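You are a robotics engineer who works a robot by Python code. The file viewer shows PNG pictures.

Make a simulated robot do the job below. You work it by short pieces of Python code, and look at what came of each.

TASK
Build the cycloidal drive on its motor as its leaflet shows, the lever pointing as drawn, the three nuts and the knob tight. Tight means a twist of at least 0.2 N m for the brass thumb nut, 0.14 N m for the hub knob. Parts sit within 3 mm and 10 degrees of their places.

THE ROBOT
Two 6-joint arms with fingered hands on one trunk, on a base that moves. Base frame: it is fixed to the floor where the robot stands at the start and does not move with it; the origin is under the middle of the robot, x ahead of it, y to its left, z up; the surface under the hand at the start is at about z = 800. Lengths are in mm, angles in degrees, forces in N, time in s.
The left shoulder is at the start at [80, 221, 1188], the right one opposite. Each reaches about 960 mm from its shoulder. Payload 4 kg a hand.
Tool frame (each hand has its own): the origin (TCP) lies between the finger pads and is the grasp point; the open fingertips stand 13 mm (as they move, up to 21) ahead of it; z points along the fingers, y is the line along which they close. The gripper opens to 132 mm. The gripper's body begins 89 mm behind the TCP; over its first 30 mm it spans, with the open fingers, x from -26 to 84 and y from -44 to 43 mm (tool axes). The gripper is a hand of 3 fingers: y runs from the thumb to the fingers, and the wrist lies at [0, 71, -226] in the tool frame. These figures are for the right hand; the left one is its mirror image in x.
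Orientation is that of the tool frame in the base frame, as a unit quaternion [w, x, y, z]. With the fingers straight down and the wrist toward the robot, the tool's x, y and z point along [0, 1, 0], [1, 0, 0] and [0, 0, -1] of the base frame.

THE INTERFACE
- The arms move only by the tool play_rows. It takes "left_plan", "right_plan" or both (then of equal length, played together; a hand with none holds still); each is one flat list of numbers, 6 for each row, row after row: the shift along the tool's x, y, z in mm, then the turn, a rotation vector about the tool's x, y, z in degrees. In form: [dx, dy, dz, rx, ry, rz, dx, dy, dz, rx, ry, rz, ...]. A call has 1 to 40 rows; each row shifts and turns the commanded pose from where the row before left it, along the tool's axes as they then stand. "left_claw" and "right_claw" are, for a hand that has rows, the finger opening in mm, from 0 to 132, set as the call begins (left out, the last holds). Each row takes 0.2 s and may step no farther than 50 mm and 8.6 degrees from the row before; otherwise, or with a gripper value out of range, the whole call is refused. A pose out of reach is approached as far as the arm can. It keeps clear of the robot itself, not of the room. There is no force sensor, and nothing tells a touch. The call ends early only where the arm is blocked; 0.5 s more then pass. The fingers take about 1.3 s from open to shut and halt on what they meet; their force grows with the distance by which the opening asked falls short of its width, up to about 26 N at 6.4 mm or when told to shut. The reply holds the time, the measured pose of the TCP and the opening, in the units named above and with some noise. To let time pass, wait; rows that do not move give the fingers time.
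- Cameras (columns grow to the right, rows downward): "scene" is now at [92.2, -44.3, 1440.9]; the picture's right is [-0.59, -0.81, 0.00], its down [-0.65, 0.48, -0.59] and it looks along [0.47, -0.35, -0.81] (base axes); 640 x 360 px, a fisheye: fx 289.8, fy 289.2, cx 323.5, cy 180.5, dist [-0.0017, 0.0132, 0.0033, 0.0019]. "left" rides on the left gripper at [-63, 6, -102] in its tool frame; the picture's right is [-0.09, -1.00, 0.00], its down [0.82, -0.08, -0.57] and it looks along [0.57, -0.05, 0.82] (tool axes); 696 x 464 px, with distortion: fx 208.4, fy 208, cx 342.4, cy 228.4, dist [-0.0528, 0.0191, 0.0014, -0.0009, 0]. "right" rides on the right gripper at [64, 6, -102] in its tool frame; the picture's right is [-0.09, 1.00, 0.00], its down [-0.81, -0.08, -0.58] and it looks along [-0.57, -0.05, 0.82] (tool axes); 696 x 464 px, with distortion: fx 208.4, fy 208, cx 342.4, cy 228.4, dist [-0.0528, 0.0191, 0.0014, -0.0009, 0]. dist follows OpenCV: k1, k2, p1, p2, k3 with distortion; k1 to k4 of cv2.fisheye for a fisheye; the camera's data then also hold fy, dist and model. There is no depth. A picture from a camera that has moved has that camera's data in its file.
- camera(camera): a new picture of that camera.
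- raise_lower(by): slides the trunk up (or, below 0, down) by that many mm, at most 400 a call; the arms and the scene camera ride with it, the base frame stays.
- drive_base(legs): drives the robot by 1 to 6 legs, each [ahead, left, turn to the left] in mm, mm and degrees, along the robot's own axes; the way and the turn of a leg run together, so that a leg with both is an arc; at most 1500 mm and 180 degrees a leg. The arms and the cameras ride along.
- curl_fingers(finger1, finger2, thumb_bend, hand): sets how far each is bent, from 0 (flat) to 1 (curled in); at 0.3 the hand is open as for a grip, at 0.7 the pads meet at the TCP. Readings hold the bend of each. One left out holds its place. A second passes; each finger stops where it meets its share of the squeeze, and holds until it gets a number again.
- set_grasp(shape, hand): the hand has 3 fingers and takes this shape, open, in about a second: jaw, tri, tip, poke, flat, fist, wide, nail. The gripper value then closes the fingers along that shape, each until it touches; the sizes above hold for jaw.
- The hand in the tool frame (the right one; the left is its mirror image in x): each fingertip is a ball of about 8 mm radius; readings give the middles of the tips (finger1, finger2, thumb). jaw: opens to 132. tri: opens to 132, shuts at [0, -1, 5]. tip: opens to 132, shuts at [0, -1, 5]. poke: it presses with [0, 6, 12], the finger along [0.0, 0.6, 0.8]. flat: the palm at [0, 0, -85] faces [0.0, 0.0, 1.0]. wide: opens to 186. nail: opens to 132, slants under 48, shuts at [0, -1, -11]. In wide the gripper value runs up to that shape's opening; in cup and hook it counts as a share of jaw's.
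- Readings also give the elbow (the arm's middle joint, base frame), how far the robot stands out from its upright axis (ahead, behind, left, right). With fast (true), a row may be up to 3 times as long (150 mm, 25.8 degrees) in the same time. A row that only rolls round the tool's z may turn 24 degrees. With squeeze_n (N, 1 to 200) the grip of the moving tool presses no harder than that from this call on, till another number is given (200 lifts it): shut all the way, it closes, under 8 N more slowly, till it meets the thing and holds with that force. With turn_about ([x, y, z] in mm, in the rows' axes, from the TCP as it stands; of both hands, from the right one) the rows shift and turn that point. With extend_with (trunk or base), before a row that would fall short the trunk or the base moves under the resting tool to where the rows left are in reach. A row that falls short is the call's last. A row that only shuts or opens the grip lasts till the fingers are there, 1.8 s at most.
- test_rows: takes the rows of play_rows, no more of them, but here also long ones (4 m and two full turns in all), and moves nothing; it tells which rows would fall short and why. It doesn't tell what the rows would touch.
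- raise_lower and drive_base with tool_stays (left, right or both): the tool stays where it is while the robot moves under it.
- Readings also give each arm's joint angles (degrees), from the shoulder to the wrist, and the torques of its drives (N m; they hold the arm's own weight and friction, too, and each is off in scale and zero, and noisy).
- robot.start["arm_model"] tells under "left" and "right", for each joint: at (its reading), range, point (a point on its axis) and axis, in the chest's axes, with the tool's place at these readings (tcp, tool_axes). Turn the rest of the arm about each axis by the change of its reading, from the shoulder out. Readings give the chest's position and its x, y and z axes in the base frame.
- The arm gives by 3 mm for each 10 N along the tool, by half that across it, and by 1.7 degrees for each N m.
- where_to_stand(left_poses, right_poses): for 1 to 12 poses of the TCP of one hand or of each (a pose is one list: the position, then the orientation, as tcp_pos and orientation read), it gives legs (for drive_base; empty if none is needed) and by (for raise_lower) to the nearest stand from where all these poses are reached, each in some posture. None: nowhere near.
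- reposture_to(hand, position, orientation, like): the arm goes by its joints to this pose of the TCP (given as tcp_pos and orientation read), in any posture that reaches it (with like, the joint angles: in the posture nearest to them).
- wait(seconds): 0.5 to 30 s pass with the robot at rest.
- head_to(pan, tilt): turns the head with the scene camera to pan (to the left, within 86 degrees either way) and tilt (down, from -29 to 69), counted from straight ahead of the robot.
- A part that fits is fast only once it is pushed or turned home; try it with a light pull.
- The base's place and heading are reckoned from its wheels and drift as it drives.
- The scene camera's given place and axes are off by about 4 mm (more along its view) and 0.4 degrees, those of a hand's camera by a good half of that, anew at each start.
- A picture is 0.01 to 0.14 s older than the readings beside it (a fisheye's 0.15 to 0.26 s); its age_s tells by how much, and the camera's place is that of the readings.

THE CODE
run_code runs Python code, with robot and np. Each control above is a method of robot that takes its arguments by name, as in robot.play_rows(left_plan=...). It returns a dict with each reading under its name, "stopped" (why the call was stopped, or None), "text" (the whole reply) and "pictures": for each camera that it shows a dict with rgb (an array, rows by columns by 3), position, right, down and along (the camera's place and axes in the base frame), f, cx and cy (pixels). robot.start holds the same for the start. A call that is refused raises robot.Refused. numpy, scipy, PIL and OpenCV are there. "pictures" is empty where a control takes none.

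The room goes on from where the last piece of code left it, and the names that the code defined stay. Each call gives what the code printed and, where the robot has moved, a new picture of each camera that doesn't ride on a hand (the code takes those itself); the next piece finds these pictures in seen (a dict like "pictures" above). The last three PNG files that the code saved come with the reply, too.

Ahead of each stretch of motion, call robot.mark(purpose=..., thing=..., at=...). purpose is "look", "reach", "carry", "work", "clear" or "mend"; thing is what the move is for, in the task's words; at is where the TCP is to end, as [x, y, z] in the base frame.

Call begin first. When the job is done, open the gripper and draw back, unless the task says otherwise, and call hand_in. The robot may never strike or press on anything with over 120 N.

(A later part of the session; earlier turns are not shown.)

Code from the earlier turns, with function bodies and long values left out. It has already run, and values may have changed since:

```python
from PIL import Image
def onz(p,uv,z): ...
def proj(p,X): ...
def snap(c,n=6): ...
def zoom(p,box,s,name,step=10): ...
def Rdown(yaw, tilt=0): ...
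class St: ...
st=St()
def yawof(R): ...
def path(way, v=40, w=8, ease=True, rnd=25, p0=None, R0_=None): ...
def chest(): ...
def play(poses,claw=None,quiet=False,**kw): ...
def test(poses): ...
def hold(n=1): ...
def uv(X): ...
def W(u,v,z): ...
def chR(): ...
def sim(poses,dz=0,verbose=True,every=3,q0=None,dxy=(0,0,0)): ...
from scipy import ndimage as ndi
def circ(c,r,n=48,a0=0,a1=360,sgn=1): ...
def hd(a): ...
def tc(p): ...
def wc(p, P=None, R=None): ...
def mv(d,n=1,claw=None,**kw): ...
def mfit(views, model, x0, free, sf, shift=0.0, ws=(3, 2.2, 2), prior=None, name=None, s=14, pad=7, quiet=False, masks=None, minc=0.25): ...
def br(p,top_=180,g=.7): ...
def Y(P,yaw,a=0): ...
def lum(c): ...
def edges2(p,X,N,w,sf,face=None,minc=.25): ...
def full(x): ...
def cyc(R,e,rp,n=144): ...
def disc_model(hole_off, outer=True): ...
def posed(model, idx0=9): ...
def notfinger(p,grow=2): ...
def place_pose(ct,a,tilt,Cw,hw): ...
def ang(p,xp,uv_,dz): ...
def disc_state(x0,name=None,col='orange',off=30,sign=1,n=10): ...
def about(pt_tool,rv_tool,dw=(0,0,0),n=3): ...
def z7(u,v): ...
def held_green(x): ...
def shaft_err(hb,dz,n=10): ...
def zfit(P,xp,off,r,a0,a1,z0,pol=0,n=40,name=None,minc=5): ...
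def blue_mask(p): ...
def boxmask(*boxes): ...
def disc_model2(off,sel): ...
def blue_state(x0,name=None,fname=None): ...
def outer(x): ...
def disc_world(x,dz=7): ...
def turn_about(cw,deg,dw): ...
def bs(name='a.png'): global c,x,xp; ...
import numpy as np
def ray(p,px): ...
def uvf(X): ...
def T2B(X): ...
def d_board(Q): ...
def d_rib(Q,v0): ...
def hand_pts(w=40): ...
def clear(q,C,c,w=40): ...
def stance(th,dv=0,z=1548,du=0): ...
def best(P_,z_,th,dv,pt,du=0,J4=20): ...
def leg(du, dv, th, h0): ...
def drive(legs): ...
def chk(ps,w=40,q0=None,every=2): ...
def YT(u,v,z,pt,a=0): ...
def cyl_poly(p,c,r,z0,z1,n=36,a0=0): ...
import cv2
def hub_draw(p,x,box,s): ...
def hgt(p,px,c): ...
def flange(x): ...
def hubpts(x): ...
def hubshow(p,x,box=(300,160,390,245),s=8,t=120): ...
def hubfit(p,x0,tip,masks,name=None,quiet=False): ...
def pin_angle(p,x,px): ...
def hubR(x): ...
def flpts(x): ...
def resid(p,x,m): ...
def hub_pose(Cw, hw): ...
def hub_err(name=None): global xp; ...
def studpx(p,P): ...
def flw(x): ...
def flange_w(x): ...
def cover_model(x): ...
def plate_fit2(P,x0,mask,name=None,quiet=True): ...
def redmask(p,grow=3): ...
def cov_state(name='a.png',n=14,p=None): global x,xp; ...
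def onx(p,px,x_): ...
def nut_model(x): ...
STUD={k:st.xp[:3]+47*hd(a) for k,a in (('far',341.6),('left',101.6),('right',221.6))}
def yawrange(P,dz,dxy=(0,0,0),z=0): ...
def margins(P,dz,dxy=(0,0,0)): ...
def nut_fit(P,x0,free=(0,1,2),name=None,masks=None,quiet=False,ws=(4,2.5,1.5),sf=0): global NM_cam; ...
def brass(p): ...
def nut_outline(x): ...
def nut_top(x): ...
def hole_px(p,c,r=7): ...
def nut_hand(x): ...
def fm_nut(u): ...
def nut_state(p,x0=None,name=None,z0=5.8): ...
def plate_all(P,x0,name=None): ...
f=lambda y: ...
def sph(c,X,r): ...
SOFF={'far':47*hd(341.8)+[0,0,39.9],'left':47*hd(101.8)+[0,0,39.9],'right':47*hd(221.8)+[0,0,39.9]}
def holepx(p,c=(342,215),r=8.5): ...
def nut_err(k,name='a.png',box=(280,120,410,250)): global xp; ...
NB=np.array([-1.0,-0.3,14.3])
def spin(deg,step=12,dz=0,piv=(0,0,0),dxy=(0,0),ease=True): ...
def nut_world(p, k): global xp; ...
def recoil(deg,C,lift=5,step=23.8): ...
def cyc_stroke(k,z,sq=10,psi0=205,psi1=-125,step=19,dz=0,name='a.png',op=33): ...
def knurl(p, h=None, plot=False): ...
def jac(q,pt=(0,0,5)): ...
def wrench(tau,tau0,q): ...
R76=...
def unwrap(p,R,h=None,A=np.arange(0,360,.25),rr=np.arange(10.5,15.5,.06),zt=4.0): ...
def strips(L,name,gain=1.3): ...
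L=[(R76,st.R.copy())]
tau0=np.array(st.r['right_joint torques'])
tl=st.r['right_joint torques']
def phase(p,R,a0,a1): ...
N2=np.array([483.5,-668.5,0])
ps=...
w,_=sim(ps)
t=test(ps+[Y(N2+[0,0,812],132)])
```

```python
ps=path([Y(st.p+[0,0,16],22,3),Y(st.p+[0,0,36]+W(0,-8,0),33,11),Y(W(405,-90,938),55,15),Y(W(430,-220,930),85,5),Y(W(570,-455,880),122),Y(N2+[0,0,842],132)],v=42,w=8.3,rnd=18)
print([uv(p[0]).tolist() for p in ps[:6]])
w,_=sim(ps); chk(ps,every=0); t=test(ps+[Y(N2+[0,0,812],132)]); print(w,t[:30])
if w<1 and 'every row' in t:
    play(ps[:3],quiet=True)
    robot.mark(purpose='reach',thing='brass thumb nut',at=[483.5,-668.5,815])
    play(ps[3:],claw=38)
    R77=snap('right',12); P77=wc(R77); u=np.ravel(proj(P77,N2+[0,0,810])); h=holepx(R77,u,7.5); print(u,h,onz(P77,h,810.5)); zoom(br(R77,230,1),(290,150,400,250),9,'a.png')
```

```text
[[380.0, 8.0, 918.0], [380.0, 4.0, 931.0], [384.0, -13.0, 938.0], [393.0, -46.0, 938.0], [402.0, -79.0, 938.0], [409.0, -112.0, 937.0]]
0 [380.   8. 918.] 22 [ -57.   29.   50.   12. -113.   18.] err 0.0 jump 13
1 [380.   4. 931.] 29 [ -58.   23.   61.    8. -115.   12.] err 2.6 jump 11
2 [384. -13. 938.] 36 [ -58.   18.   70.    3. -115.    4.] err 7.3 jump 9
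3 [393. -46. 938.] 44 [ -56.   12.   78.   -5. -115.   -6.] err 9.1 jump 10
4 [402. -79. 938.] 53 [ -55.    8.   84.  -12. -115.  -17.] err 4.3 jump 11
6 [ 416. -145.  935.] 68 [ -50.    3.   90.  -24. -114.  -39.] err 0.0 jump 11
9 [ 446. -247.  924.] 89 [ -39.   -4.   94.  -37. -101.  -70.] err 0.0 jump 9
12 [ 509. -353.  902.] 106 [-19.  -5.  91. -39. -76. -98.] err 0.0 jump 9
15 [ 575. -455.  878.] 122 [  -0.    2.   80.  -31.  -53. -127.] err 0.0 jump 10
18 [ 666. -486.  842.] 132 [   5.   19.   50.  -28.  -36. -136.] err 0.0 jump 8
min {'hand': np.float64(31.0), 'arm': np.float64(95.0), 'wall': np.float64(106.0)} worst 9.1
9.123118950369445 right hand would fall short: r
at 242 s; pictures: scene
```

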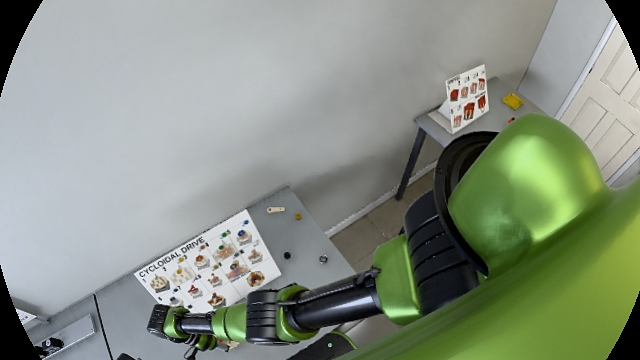

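```python
p1=st.p+[0,0,11]; pre=[(p1,Rdown(28.4)),(p1,Rdown(51)),(p1,Rdown(74)),(p1,Rdown(96))]
ps=pre+path([Y(st.p+[0,0,36]+W(0,-4,0),104,2),Y(W(425,-200,935),115,2),Y(W(570,-455,880),127),Y(N2+[0,0,842],132)],v=42,w=8.3,rnd=14,p0=p1,R0_=Rdown(96))
print([uv(p[0]).tolist() for p in ps[:8]])
w,_=sim(ps,verbose=False); chk(ps,every=0); t=test(ps+[Y(N2+[0,0,812],132)]); print(w,t[:30])
if w<1 and 'every row' in t:
    robot.mark(purpose='reach',thing='brass thumb nut',at=[483.5,-668.5,815])
    play(ps,claw=38)
    R77=snap('right',12); P77=wc(R77); u=np.ravel(proj(P77,N2+[0,0,810])); h=holepx(R77,u,7.5); print(u,h,onz(P77,h,810.5)); zoom(br(R77,230,1),(290,150,400,250),9,'a.png')
```

```text
[[380.0, 9.0, 913.0], [380.0, 9.0, 913.0], [380.0, 9.0, 913.0], [380.0, 9.0, 913.0], [380.0, 7.0, 925.0], [384.0, -15.0, 938.0], [393.0, -55.0, 937.0], [402.0, -95.0, 936.0]]
min {'hand': np.float64(32.0), 'arm': np.float64(96.0), 'wall': np.float64(106.0)} worst 0.0
1.5328774008563687e-09 every row is in reach
right fi
t 247.1 stop None tcp [ 483.  -672.6  838.5] d [-0.5 -4.1 -3.5] drot [ 0.11  0.04 -0.31] yaw 131.7 w 38.2 q [4.9, 19.3, 0.0, 50.2, -28.4, -35.9, -135.9] tau [1.22, 14.26, 0.42, 5.76, -0.15, 0.16, -0.03] chest [-2.4, -207.1, 1562.3]
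[341.83 194.53] [343.59 193.61] [ 481.99 -668.07  810.5 ]
at 247 s; pictures: scene, a.png
```

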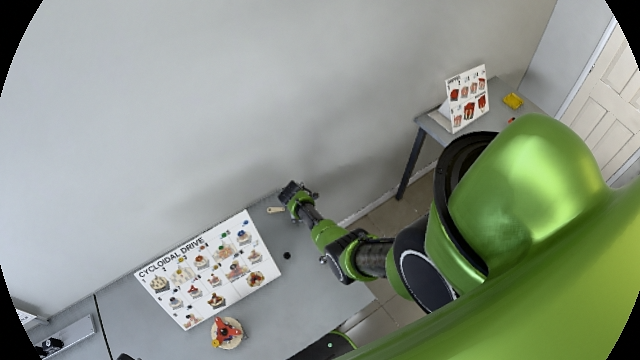

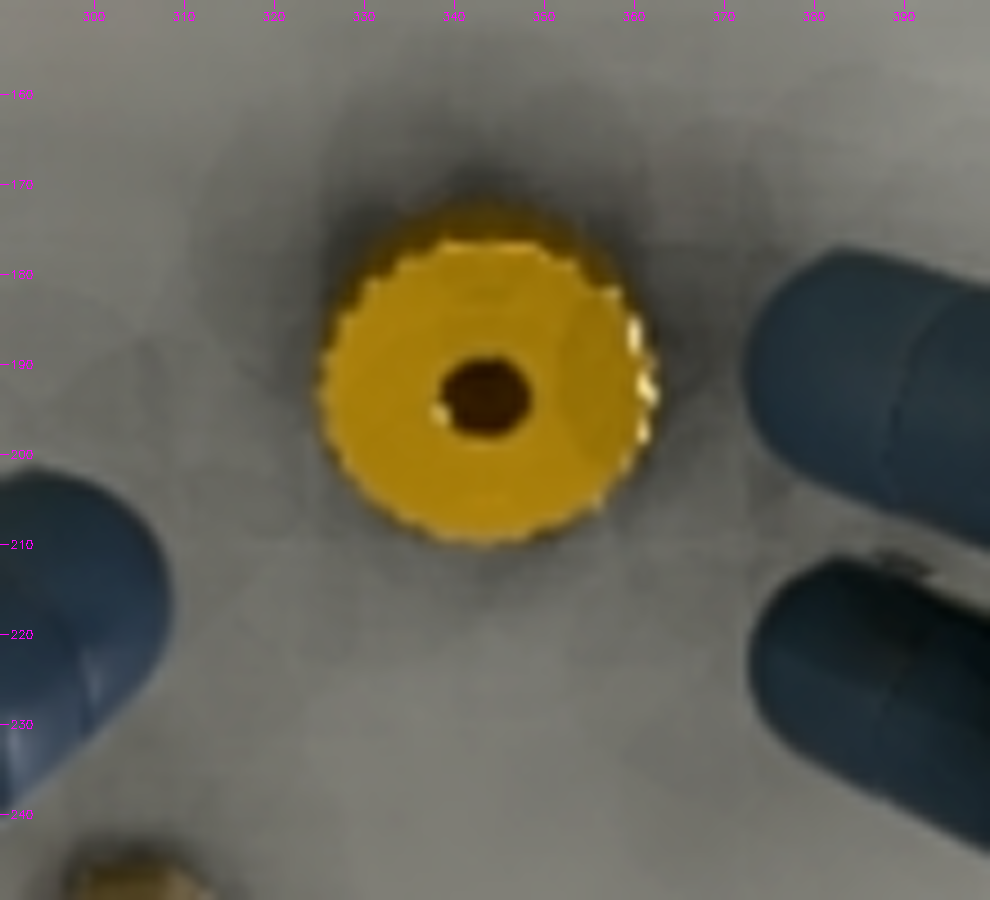

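```python
def pick_nut(Pg,zg,psi,thing,at,sq=6,ref=(342.4,214.3)):
    Rg=Rdown(psi); play(path([(np.r_[Pg[:2],zg+8],Rg),(np.r_[Pg[:2],zg],Rg)],v=8))
    p=snap('right',8); h=holepx(p); d=onz(tc(p),h,5.5)-onz(tc(p),ref,5.5); print('hole',h,'off',d.round(2))
    if abs(d[0])>1.0 or abs(d[1])>1.8: mv(st.R@[d[0],d[1],0],1,quiet=True)
    play(hold(1),claw=0,squeeze_n=sq); p1=snap('right',8); print(st.r['right_fingertips'],holepx(p1))
    robot.mark(purpose='carry',thing=thing,at=[float(v) for v in at])
    play(path([(st.p+[0,0,20],st.R)],v=10)); p2=snap('right',10); print(st.r['right_fingertips'],holepx(p2))
    Image.fromarray(np.hstack([zoom(br(q,200,.9),(310,178,380,245),8,None,step=5) for q in (p1,p2)])).save('b.png'); return p2
S_=STUD['far']
p2=pick_nut(np.array([481.5,-668.5,0])-0.6*hd(132),816.6,132,'brass thumb nut',S_+[0,0,55])
ps=path([Y(W(590,-470,865),134),Y(W(470,-400,900),146),Y(W(440,-200,935),175),Y(S_+W(0,-40,80),197),Y(S_+[0,0,78],203),Y(S_+[0,0,58.5],203)],v=42,w=8,rnd=14)
w,_=sim(ps,verbose=False); chk(ps,w=20,every=0); t=test(ps); print(w,t[:30],[uv(p[0]).tolist() for p in ps[-6:]])
```

```text
t 248.5 stop None tcp [ 482.7 -671.6  814. ] d [ 0.8 -2.7 -2.6] drot [ 0.11  0.04 -0.31] yaw 131.7 w 38.3 q [5.1, 22.4, 0.0, 40.6, -33.3, -30.2, -130.1] tau [0.82, 14.81, 0.61, 4.28, -0.19, 0.25, 0.06] chest [-2.5, -207.0, 1562.3]
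hole [342.77 215.05] off [-0.55  0.17  0.  ]
t 249.3 stop None tcp [ 482.9 -671.7  814. ] d [ 1.  -2.8 -2.6] drot [ 0.11  0.04 -0.31] yaw 131.7 w 22.9 q [5.1, 22.4, 0.0, 40.6, -33.4, -30.2, -130.0] tau [0.52, 13.11, 0.47, 4.37, -0.16, -0.03, 0.03] chest [-2.5, -206.9, 1562.3]
[[12.0, 20.3, 5.5], [-12.3, 18.4, 4.6], [0.4, -19.7, 4.7]] [342.95 214.9 ]
t 250.3 stop None tcp [ 480.7 -671.2  834.6] d [-1.2 -2.3 -2. ] drot [ 0.07  0.15 -0.31] yaw 131.7 w 18.3 q [5.1, 19.5, 0.0, 48.8, -29.0, -34.8, -135.2] tau [0.7, 15.63, 0.43, 5.49, -0.15, 0.22, -0.03] chest [-2.5, -207.0, 1562.2]
[[11.6, 17.4, 5.7], [-11.6, 18.3, 5.8], [-0.5, -17.1, 4.5]] [344.61 214.4 ]
min {'hand': np.float64(55.0), 'arm': np.float64(100.0), 'wall': np.float64(126.0)} worst 0.0
3.6553493254740175e-09 every row is in reach
right fi [[441.0, -198.0, 935.0], [443.0, -157.0, 935.0], [447.0, -116.0, 935.0], [450.0, -75.0, 935.0], [450.0, -35.0, 932.0], [450.0, -33.0, 914.0]]
at 250 s; pictures: scene, b.png
```

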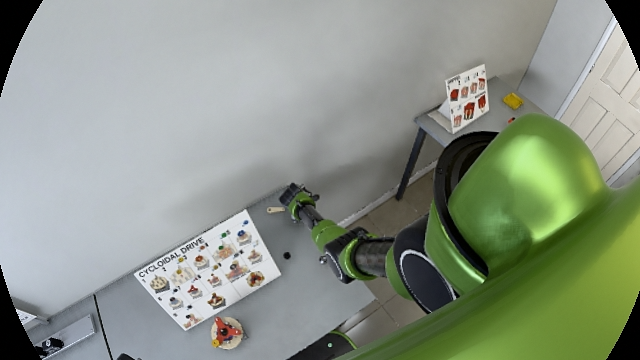

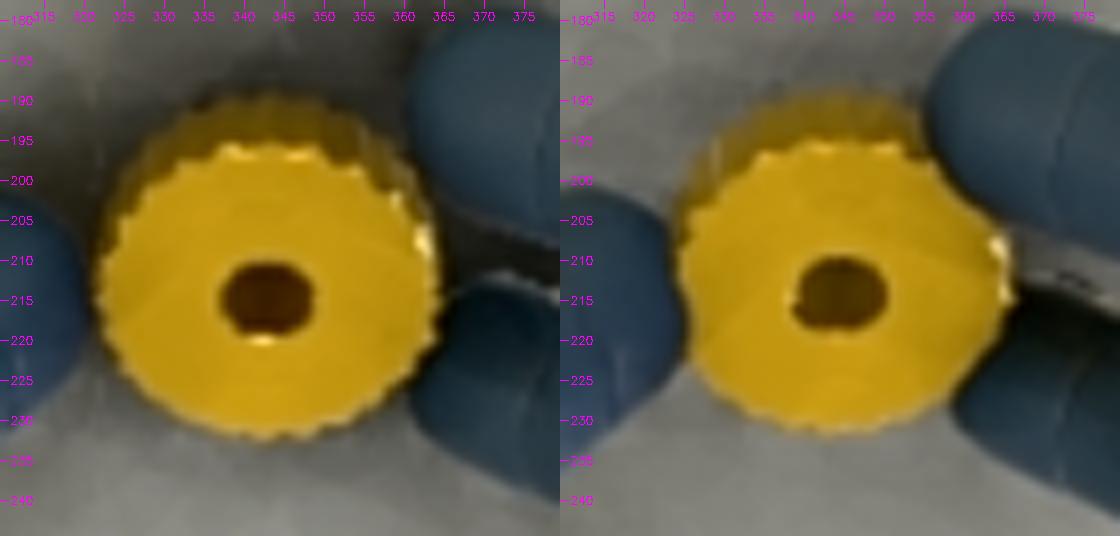

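```python
ps=ps[:-2]+[Y(S_+W(0,-8,79),202),Y(S_+[0,0,70],203),Y(S_+[0,0,61],203),Y(S_+[0,0,57.5],203)]
print([uv(p[0]).tolist() for p in ps[-6:]],[round(yawof(p[1])) for p in ps[-6:]])
play(ps); print(st.r['right_fingertips'])
xp=st.xp.copy(); e=nut_err('far',box=(280,120,440,250)); plate_all(wc(st.last),xp,'b.png'); xn,nb=nut_state(st.last,name='c.png',z0=5.2)
```

```text
[[447.0, -116.0, 935.0], [450.0, -75.0, 935.0], [450.0, -41.0, 934.0], [450.0, -33.0, 925.0], [450.0, -33.0, 916.0], [450.0, -33.0, 913.0]] [190, 197, 202, 203, 203, 203]
t 255.0 stop None tcp [ 419.5 -172.   910.4] d [ 1.5 -2.  -2.3] drot [ 0.03 -0.16 -0.25] yaw 202.7 w 17.9 q [-52.2, 6.9, 0.0, 79.6, -10.4, -47.3, -163.9] tau [1.19, 11.49, 0.46, 6.89, -0.05, 0.39, -0.03] chest [-2.6, -204.3, 1562.2]
[[11.0, 15.6, 5.4], [-12.1, 16.1, 5.4], [-0.9, -17.8, 4.0]]
plate [ 375.33 -156.04  857.  ] nut bottom - stud top [-2.09  1.72  1.5 ] hole px [342.67 214.56]
nut [-1.77  0.19  7.53  0.33 -0.16] bottom [-1.8   0.13 17.53]
at 255 s; pictures: scene, a.png, b.png, c.png
```

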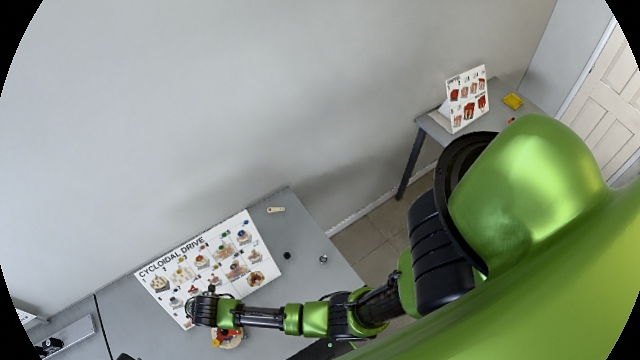

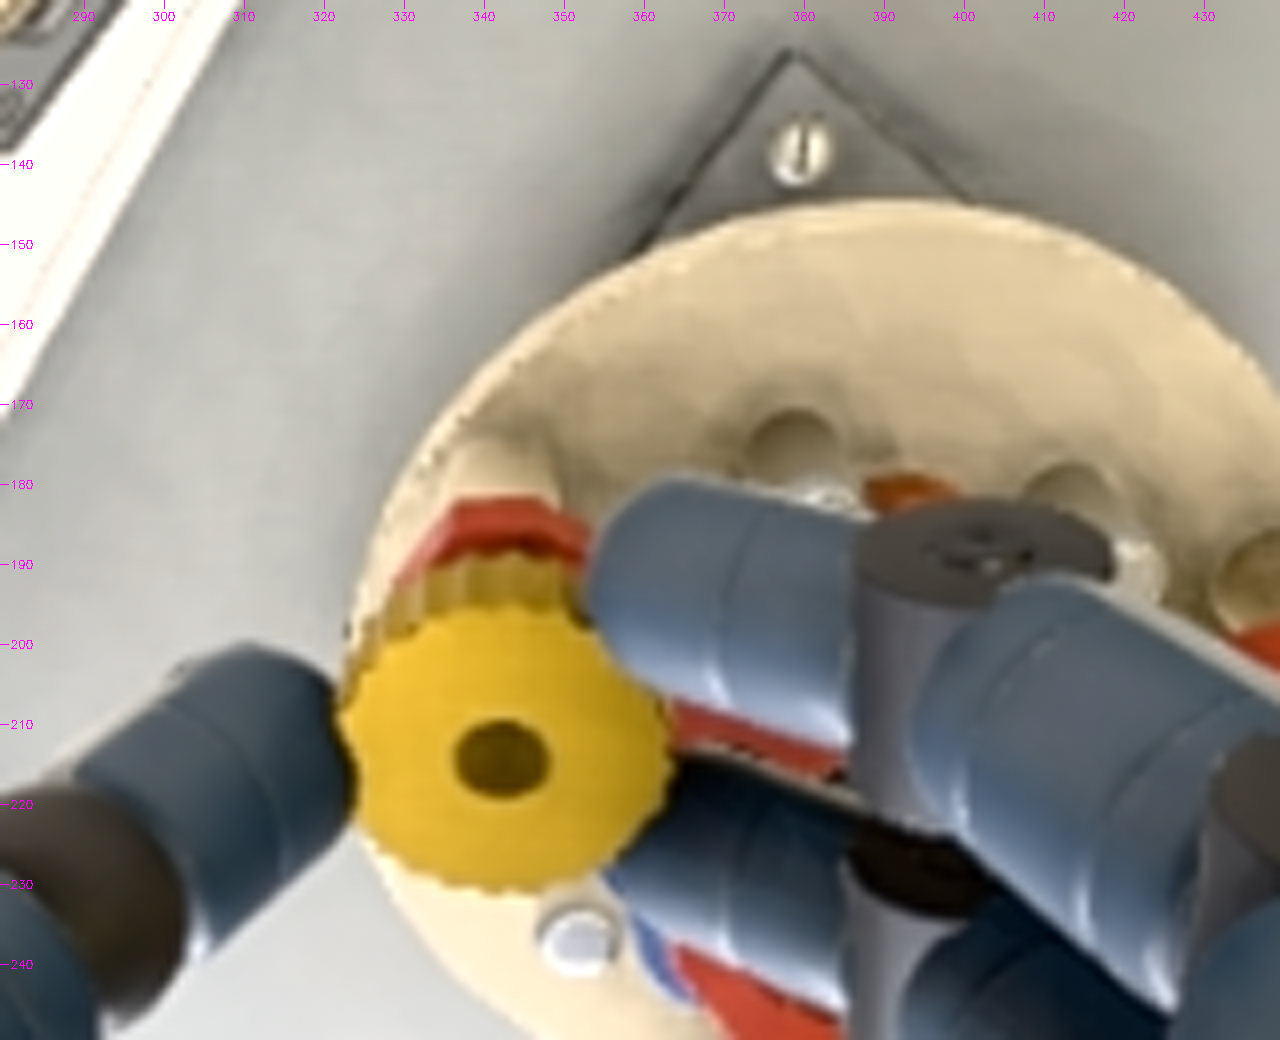

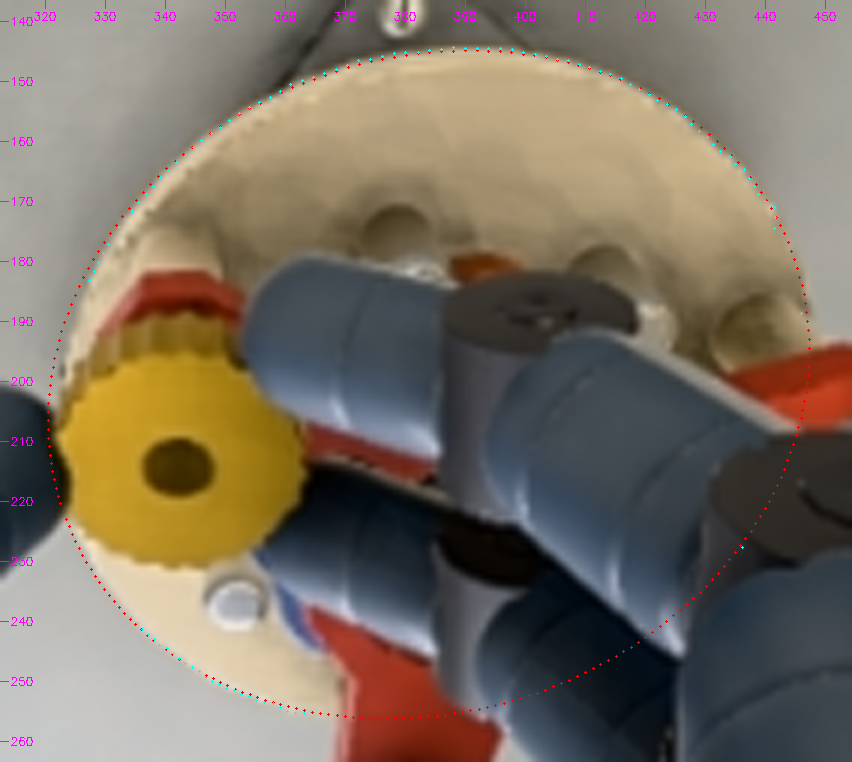

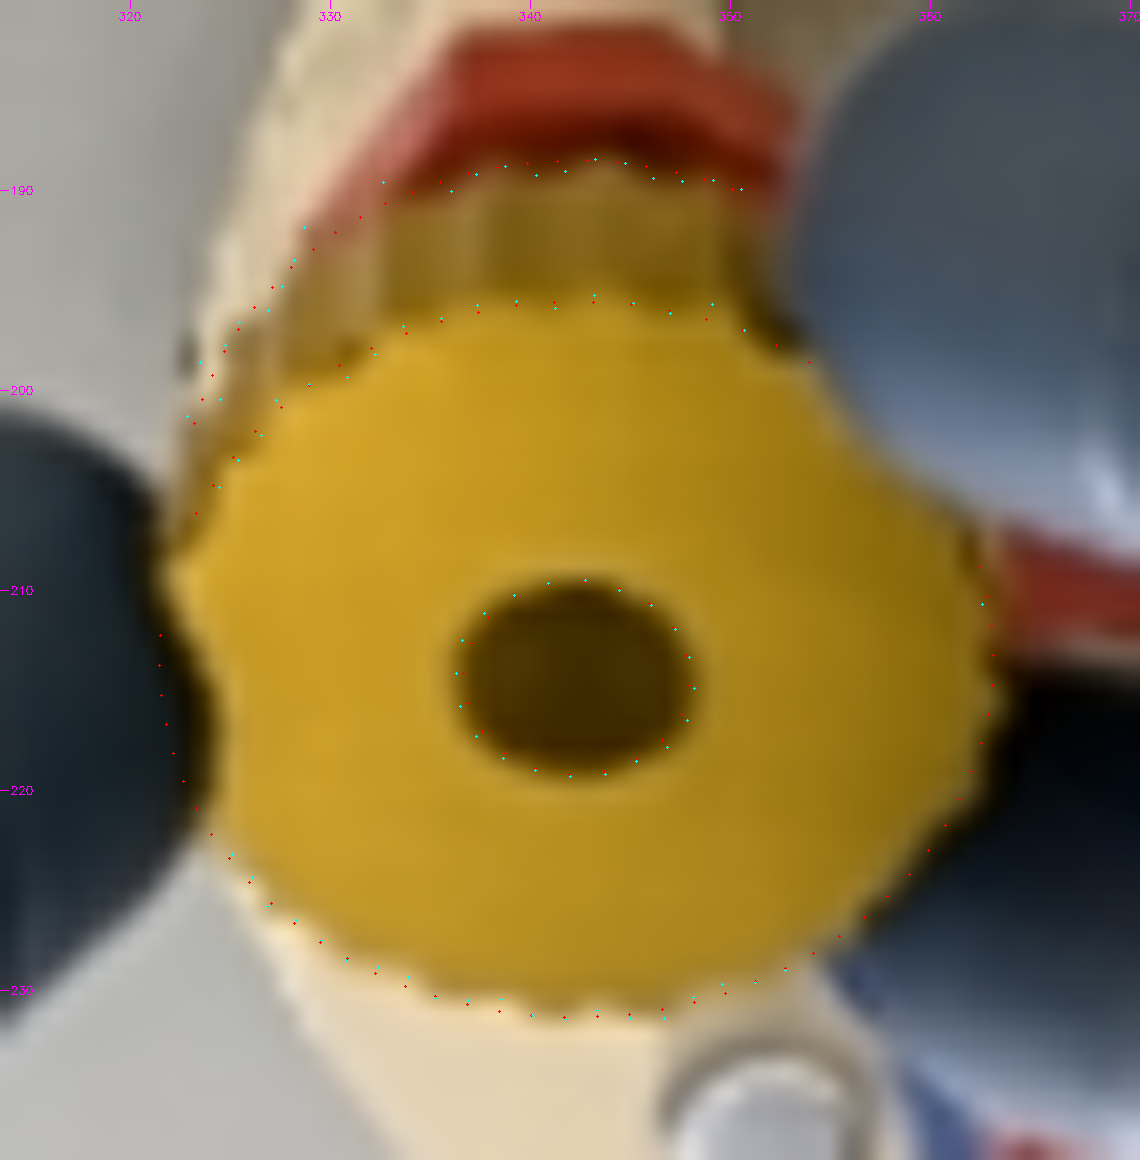

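```python
PT=6.0
def plate2(P,x0,name=None,free=(0,1,2),extra=None):
    rm=redmask(P); cam=np.array(P['position'])
    def m(x):
        X,N=circ(x[:3],x[3],240); X=X.copy(); X[vis,2]-=x[4]; return X,N
    X,N=circ(np.array(x0[:3]),55,240); vis=((cam-X)[:,:2]*N[:,:2]).sum(1)>0
    bm=(lambda u:~((np.hypot(u[:,0]-342,u[:,1]-212)<28)))
    x=mfit([P],m,np.r_[x0[:3],55,PT],list(free),1,ws=(4,2,1.5),name=name,s=6,minc=6,masks=[lambda u:rm(u)&bm(u)&(True if extra is None else extra(u))],quiet=True); return x if 4 in free else x[:4]
P78=wc(st.last); R78=st.last
print(plate2(P78,st.xp,free=(0,1,2,4)))
for PT in (4,6,8): print(PT,plate2(P78,st.xp,'a.png'))
PT=6
# check on the first nut, seen from outside with its hole on the stud's axis
P76=wc(R76,np.r_[st.axis[:2],901.8],Rdown(52))
print(plate2(P76,st.xp,free=(0,1,2,4)))
for PT in (4,6,8):
    xq=plate2(P76,st.xp,'b.png'); print(PT,xq,hgt(P76,holepx(R76),xq[:3]+SOFF['left']),xq[2]+42.1)
PT=6
```

```text
[ 373.47 -155.01  856.74   55.      7.94]
4 [ 374.3  -155.5   856.77   55.  ]
6 [ 373.88 -155.27  856.8    55.  ]
8 [ 373.46 -155.01  856.74   55.  ]
[ 371.85 -155.03  856.25   55.      7.62]
4 [ 371.51 -154.29  855.67   55.  ] (np.float64(900.9), 0.3) 897.7748828038588
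6 [ 371.7  -154.72  855.92   55.  ] (np.float64(900.2), 0.1) 898.0191023402672
8 [ 371.9  -155.11  856.3    55.  ] (np.float64(899.6), 0.0) 898.4014836039496
at 255 s; pictures: a.png, b.png
```

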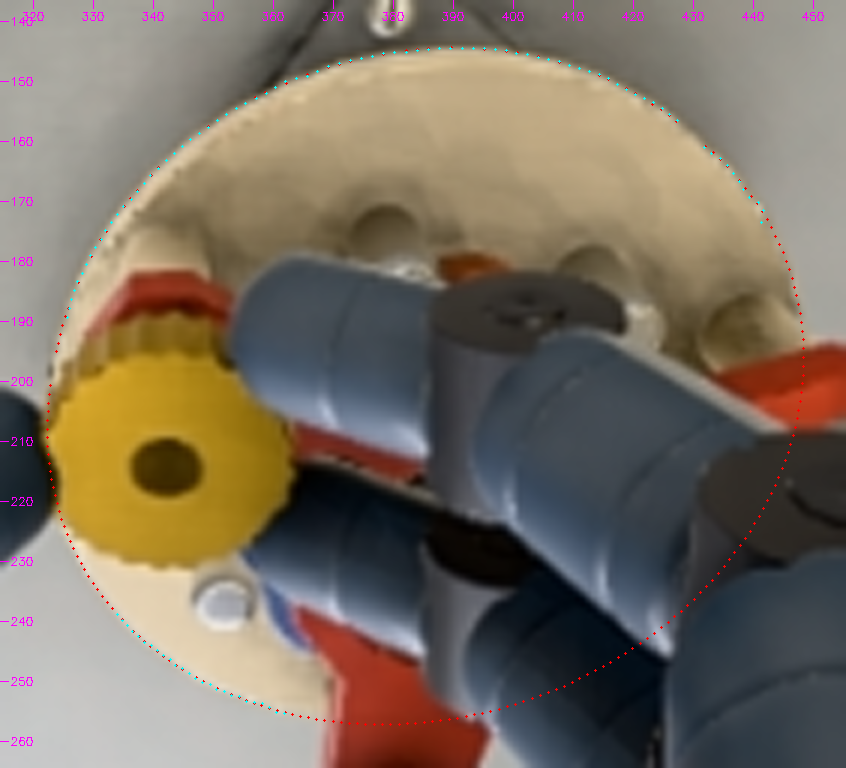

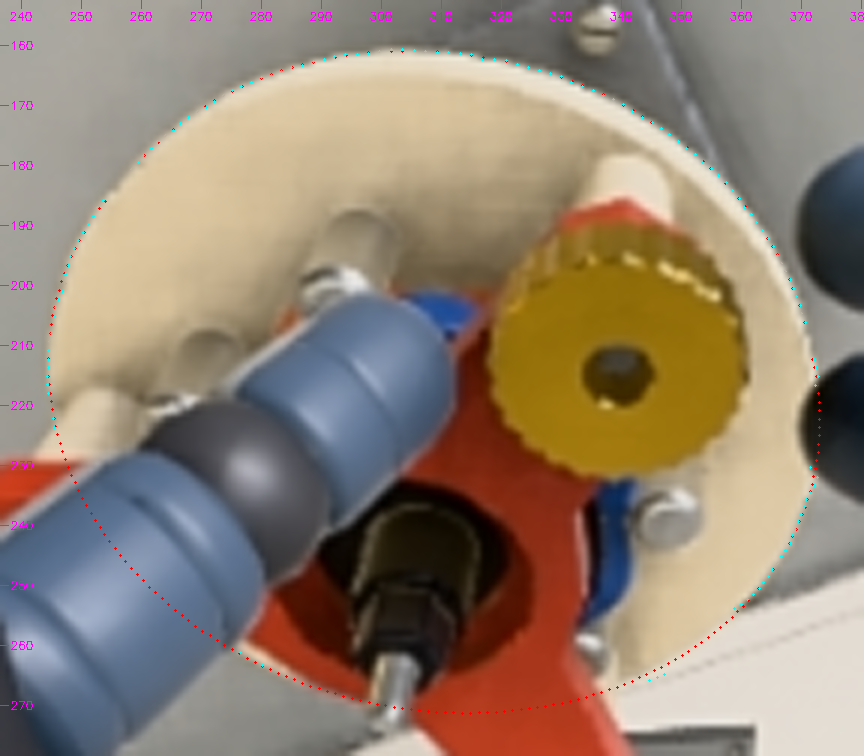

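```python
import inspect
PT=8
PT=8
def nut_err(k,name='a.png',box=(280,120,410,250)):
    global xp
    p=snap('right',12); P=wc(p); st.last=p; xp=plate2(P,xp); e=st.p+st.R@NB-(xp[:3]+SOFF[k]); print('plate',xp[:3].round(2),'nut bottom - stud top',e.round(2),'hole px',holepx(p))
    if name: zoom(br(p,220,.9),box,8,name)
    return e
def nut_world(p,k):
    global xp
    P=wc(p); xq=plate2(P,xp); h=holepx(p); z,lat=hgt(P,h,xq[:3]+SOFF[k]); print('plate',xq[:3].round(2),'hole',h,'top height',round(z-xq[2],2),'lat',lat,'stud in tool',(st.R.T@(xq[:3]+SOFF[k]-st.p)).round(2)); return xq
print(SOFF, xp, NB)
e=nut_err('far' if isinstance(SOFF,dict) and 'far' in SOFF else list(SOFF)[0] if isinstance(SOFF,dict) else 0)
Image.fromarray(cv2.resize(br(st.last,220,.9)['rgb'],None,fx=2,fy=2,interpolation=cv2.INTER_CUBIC)).save('b.png')
```

```text
{'far': array([ 44.65, -14.68,  39.9 ]), 'left': array([-9.61, 46.01, 39.9 ]), 'right': array([-35.04, -31.33,  39.9 ])} [ 375.33 -156.04  857.     55.  ] [-1.  -0.3 14.3]
plate [ 373.46 -155.    856.71] nut bottom - stud top [-0.22  0.68  1.79] hole px [342.68 214.56]
at 255 s; pictures: a.png, b.png
```

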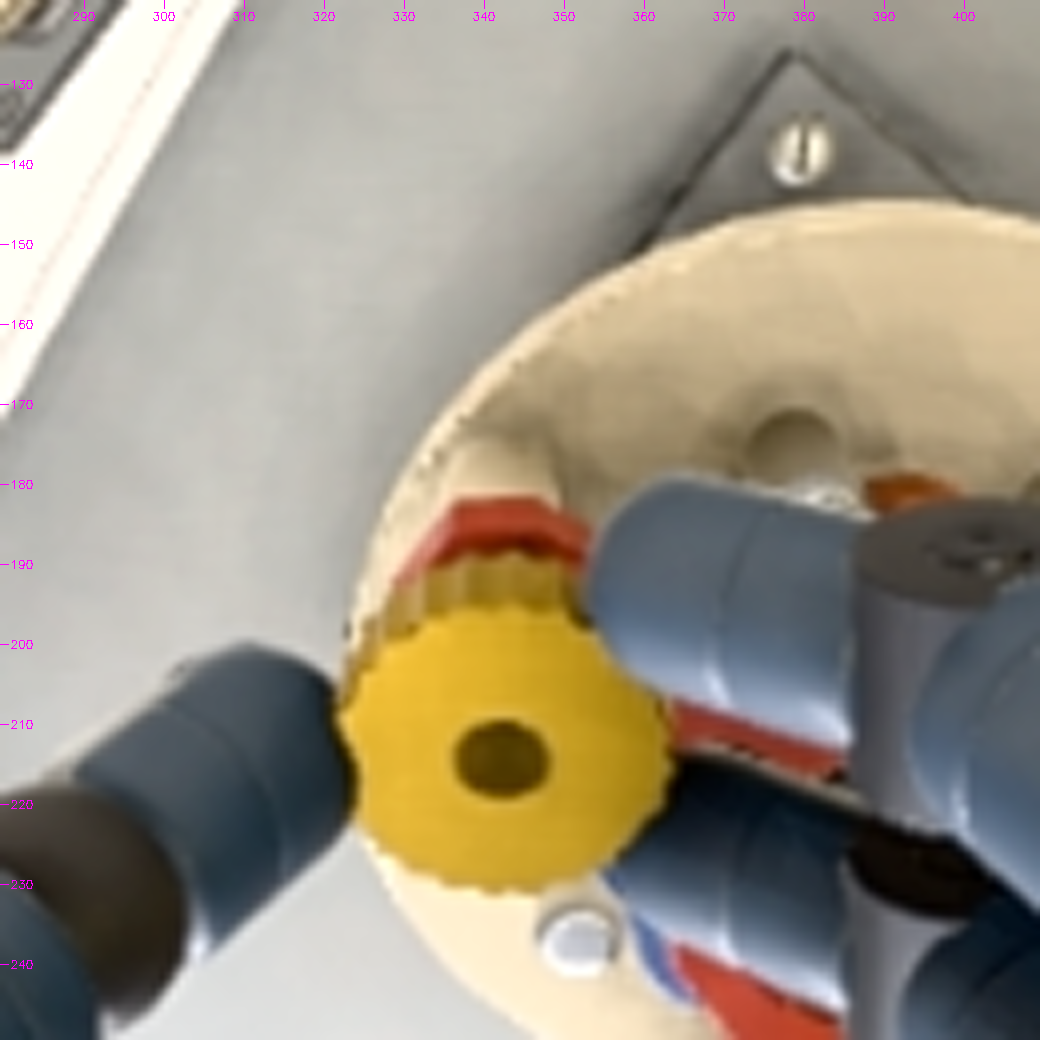

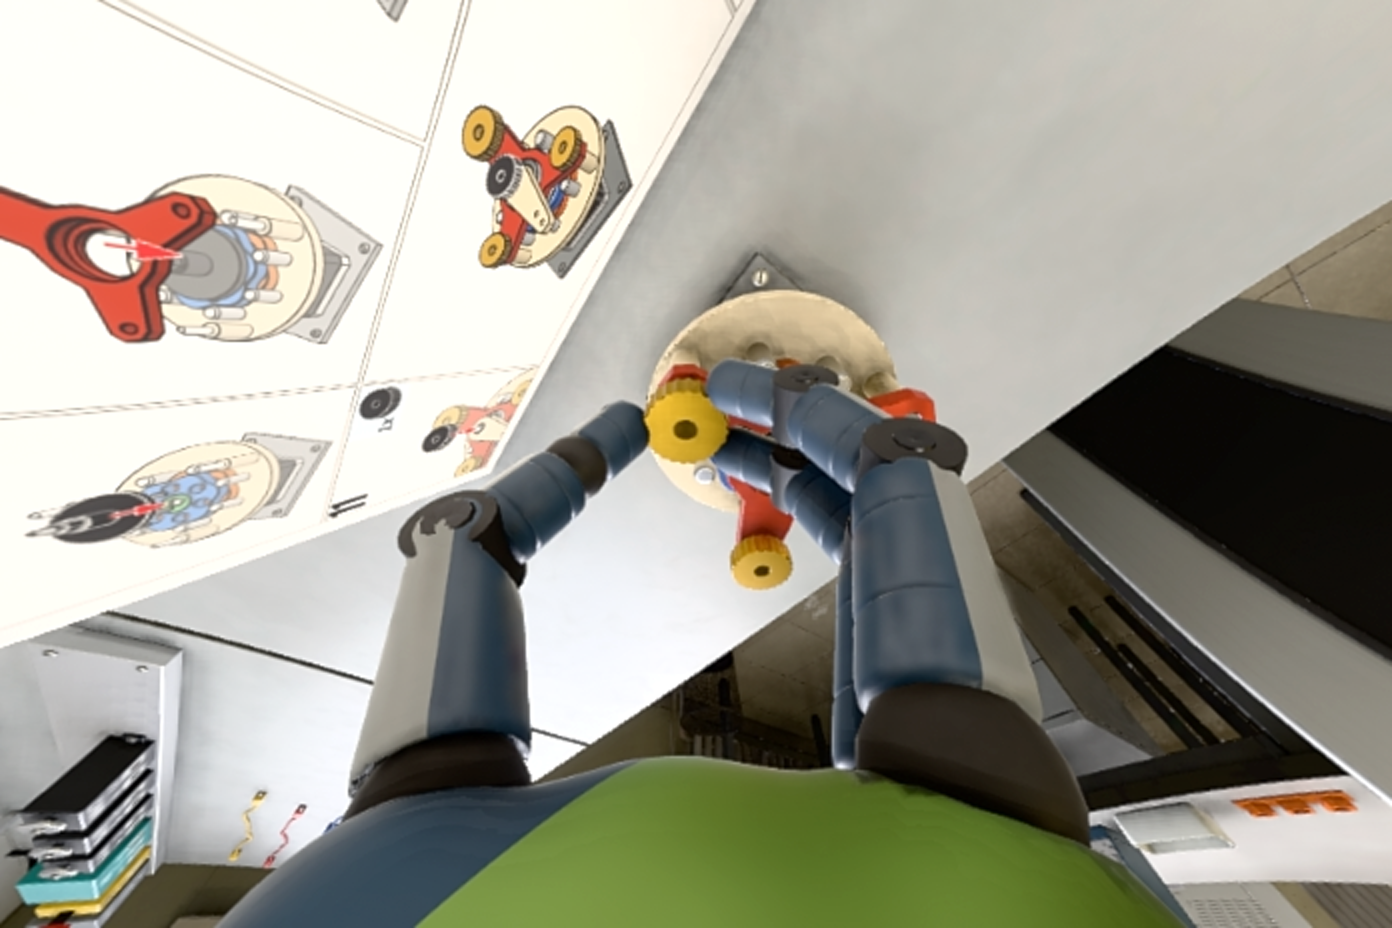

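```python
NB=np.array([0,0.1,13.3])
robot.mark(purpose='carry',thing='brass thumb nut',at=[418.1,-169.8,908.2])
mv([0.1,0.2,-4.5],3)
e=nut_err('far'); nut_world(st.last,'far'); print(st.r['right_fingertips'])
```

```text
t 255.9 stop None tcp [ 420.8 -172.6  906.6] d [ 2.7 -2.8 -1.6] drot [ 0.03 -0.16 -0.25] yaw 202.7 w 17.9 q [-52.2, 7.1, 0.0, 78.6, -10.5, -46.6, -163.7] tau [1.46, 12.05, 0.5, 6.32, -0.2, 0.44, -0.14] chest [-2.6, -204.2, 1562.2]
plate [ 372.97 -155.14  856.28] nut bottom - stud top [ 0.39 -0.05 -1.28] hole px [342.81 214.79]
plate [ 372.97 -155.14  856.28] hole [342.81 214.79] top height 47.42 lat -0.2 stud in tool [-0.2   0.44 12.02]
[[12.4, 16.3, 4.3], [-12.3, 17.0, 7.3], [-0.9, -17.8, 4.0]]
at 256 s; pictures: scene, a.png
```

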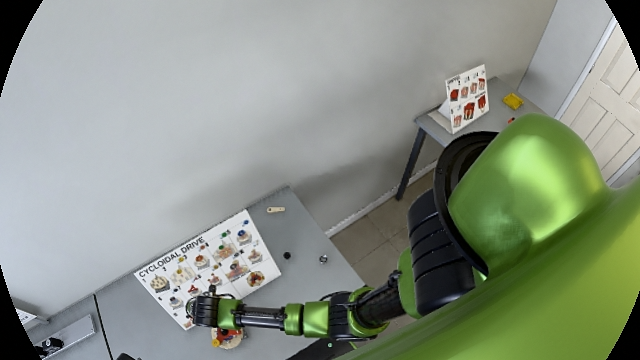

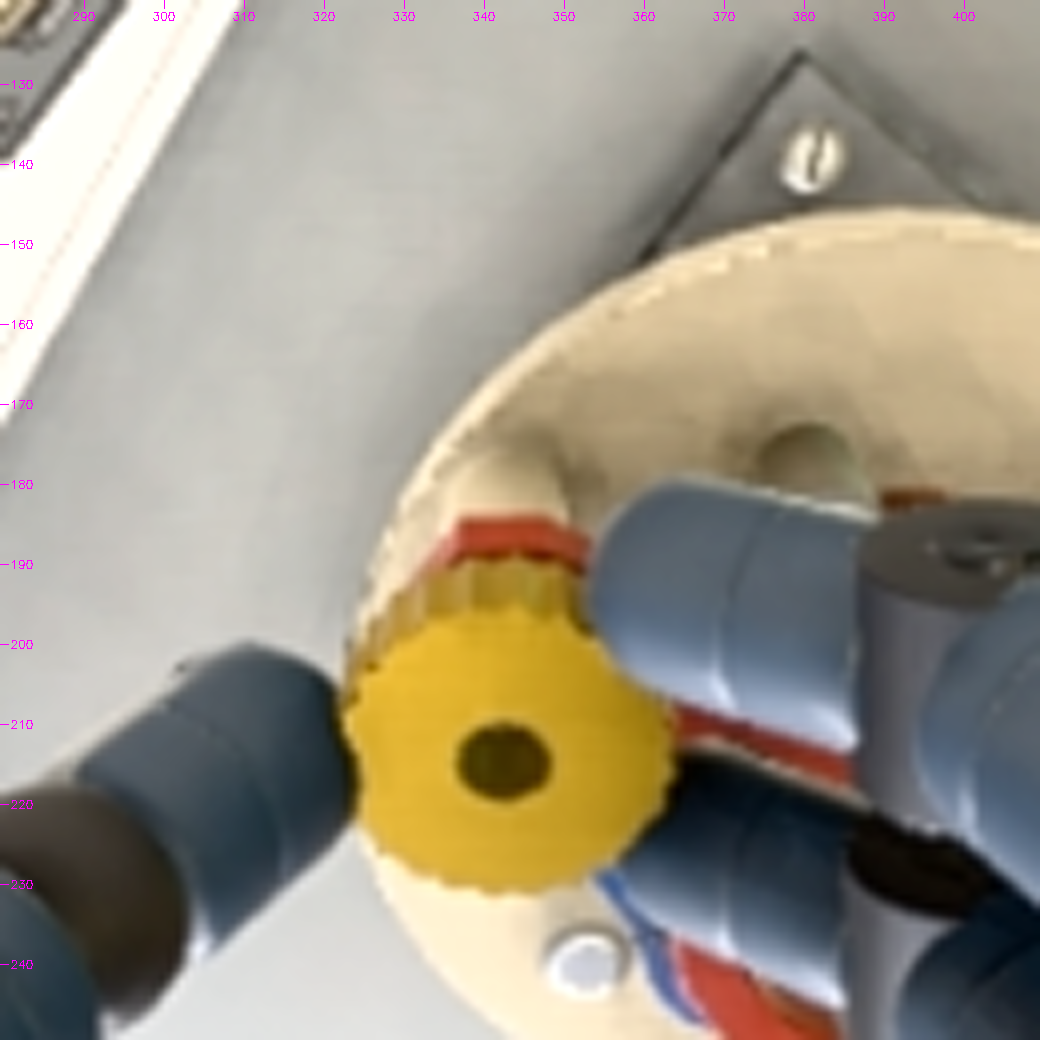

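```python
robot.mark(purpose='work',thing='brass thumb nut',at=[418.0,-169.8,906.0])
st.pre=st.last
p0=(st.p+[-0.1,0,-0.6],st.R.copy()); sp=st.p.copy(); st.p=p0[0]; ps=[p0]+spin(-328,13,dz=-1.6,piv=(0,0.1,0)); st.p=sp
t=test(ps); print(t[:200])
if 'every row' in t:
    play(ps,claw=0,squeeze_n=8); print(st.r['right_fingertips'])
    p=snap('right',10); xq=nut_world(p,'far'); st.last=p
    Image.fromarray(np.hstack([zoom(br(q,200,.9),(305,170,385,245),9,None,step=5) for q in (st.pre,st.last)])).save('a.png')
```

```text
every row is in reach
right fingertips at the last pose, as now bent (base frame): [[420.0, -192.0, 899.0], [400.0, -179.0, 897.0], [430.0, -158.0, 899.0]]
t 262.0 stop None tcp [ 419.6 -170.7  903.9] d [ 1.6 -0.9 -2.1] drot [ 0.03  0.11 -0.53] yaw 234.5 w 17.8 q [-47.0, 8.1, 0.0, 77.0, 21.2, -49.8, 146.3] tau [1.99, 10.94, 0.49, 5.09, -0.45, 0.16, -0.13] chest [-4.2, -202.9, 1562.4]
[[12.4, 16.3, 4.3], [-11.7, 16.1, 5.1], [-0.9, -17.8, 4.0]]
plate [ 374.04 -155.81  856.41] hole [341.68 213.96] top height 45.99 lat 0.1 stud in tool [1.   0.16 9.69]
at 262 s; pictures: scene, a.png
```

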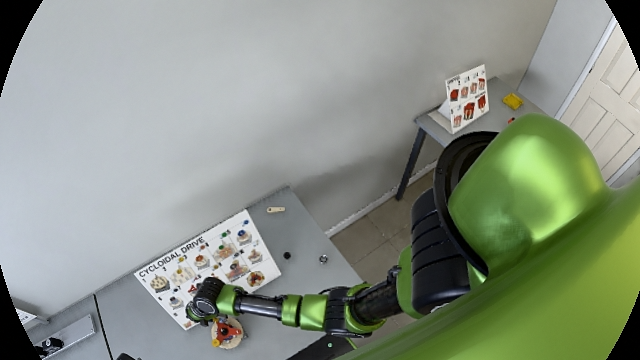

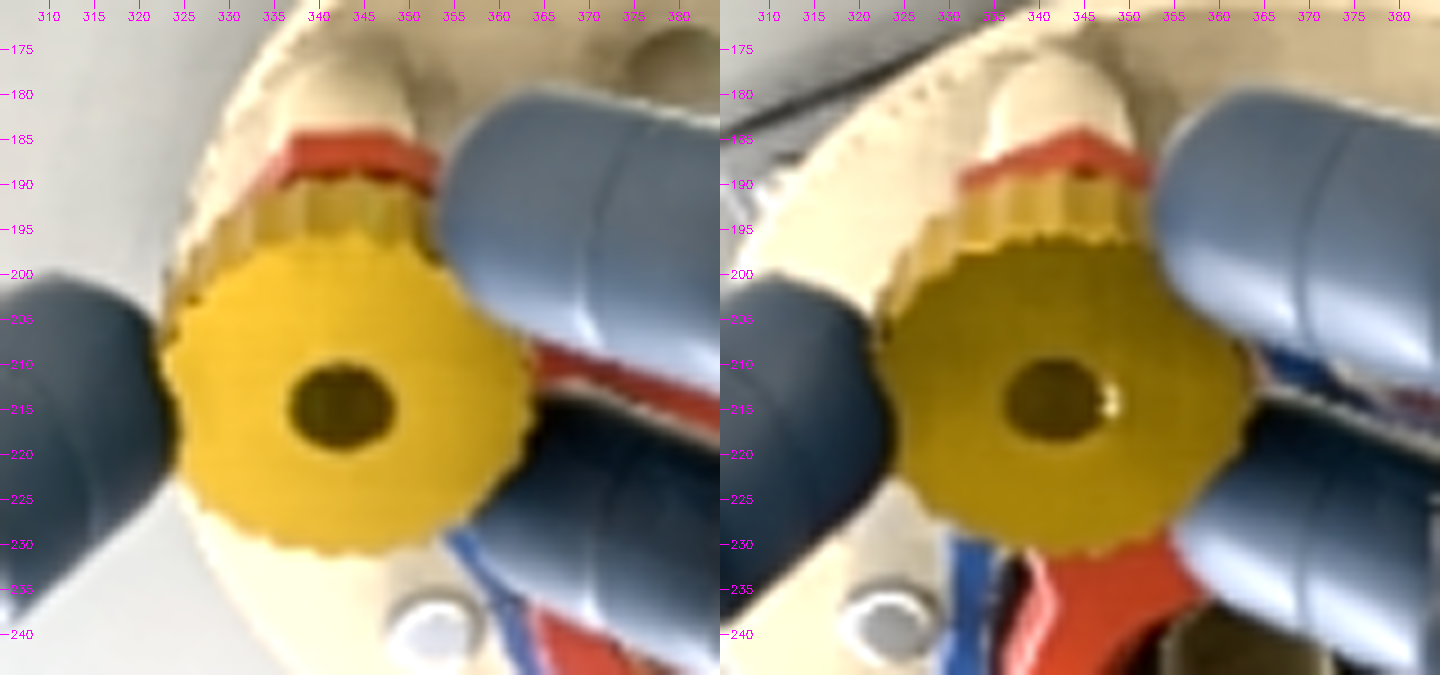

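```python
st.axis=np.array([418.1,-170.0,0])
robot.mark(purpose='work',thing='brass thumb nut',at=[418.1,-170.0,905.3])
cyc_stroke('far',905.6,sq=10,dz=-0.6)
```

```text
plate [ 373.37 -154.93  857.09] hole [341.95 216.69] top height 45.71 lat -0.2 stud in tool [-0.39 -0.09  8.61]
t 271.2 stop None tcp [ 418.6 -171.6  902.2] d [ 0.5 -1.6 -2.8] drot [ 0.1   0.33 -0.53] yaw 234.5 w 18.5 q [-47.0, 8.1, 0.0, 76.8, 21.2, -49.8, 146.3] tau [1.22, 10.63, 0.42, 6.45, -0.12, 0.17, -0.09] chest [-3.3, -203.4, 1563.4]
[[12.1, 14.2, 4.6], [-12.0, 14.7, 5.1], [0.9, -18.3, 3.8]]
plate [ 374.62 -155.25  856.9 ] hole [340.53 215.09] top height 45.5 lat -0.1 stud in tool [ 0.92 -0.73  8.2 ]
at 271 s; pictures: scene, a.png
```

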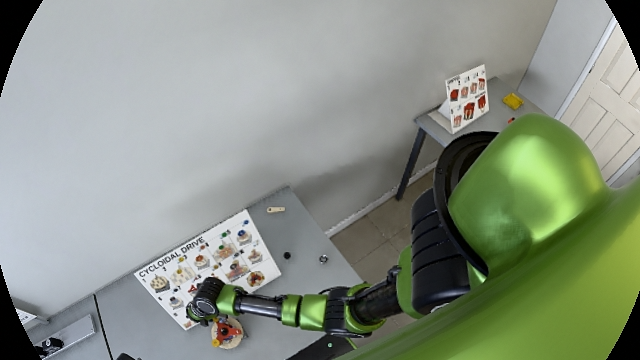

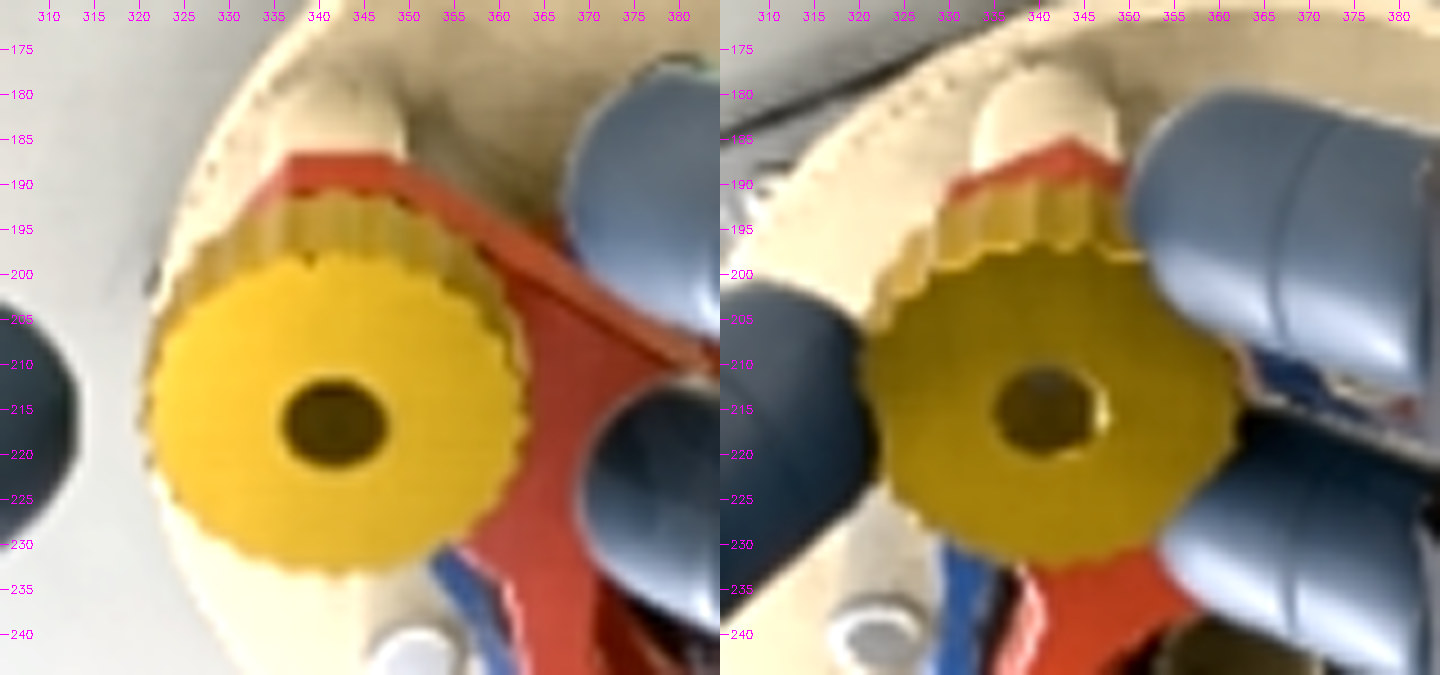

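```python
st.axis=np.array([418.4,-170.0,0])
cyc_stroke('far',905.6,sq=10,dz=-0.4,name='b.png')
cyc_stroke('far',905.6,sq=10,dz=-0.3)
```

```text
plate [ 373.06 -154.44  856.57] hole [342.87 216.4 ] top height 44.83 lat -0.3 stud in tool [-1.09  0.25  9.13]
t 280.1 stop None tcp [ 419.8 -172.2  902.7] d [ 1.4 -2.2 -2.5] drot [-0.04  0.25 -0.02] yaw 235.0 w 17.0 q [-46.8, 8.2, 0.0, 76.7, 21.5, -49.9, 145.6] tau [0.4, 12.29, 0.51, 7.05, 0.13, 0.2, 0.01] chest [-1.4, -203.6, 1563.6]
[[12.4, 14.2, 4.7], [-12.6, 15.8, 5.4], [0.0, -18.3, 4.2]]
plate [ 373.22 -154.63  856.61] hole [341.92 216.43] top height 44.79 lat -0.3 stud in tool [-0.84 -0.26  8.69]
plate [ 372.55 -154.45  856.44] hole [343.15 215.55] top height 43.76 lat -0.0 stud in tool [-1.29  0.72  9.26]
t 288.9 stop None tcp [ 418.7 -172.1  902.7] d [ 0.3 -2.1 -2.6] drot [ 0.4   0.12 -0.38] yaw 234.6 w 16.5 q [-46.8, 8.0, 0.0, 76.9, 21.7, -49.7, 145.8] tau [1.56, 10.17, 0.47, 6.59, -0.37, -0.06, -0.1] chest [-1.6, -203.1, 1563.7]
[[12.2, 14.8, 4.8], [-12.3, 15.4, 4.4], [0.0, -17.8, 4.3]]
plate [ 373.39 -155.54  856.06] hole [341.98 214.54] top height 44.44 lat 0.3 stud in tool [-0.17  0.39  9.34]
at 289 s; pictures: scene, b.png, a.png
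```

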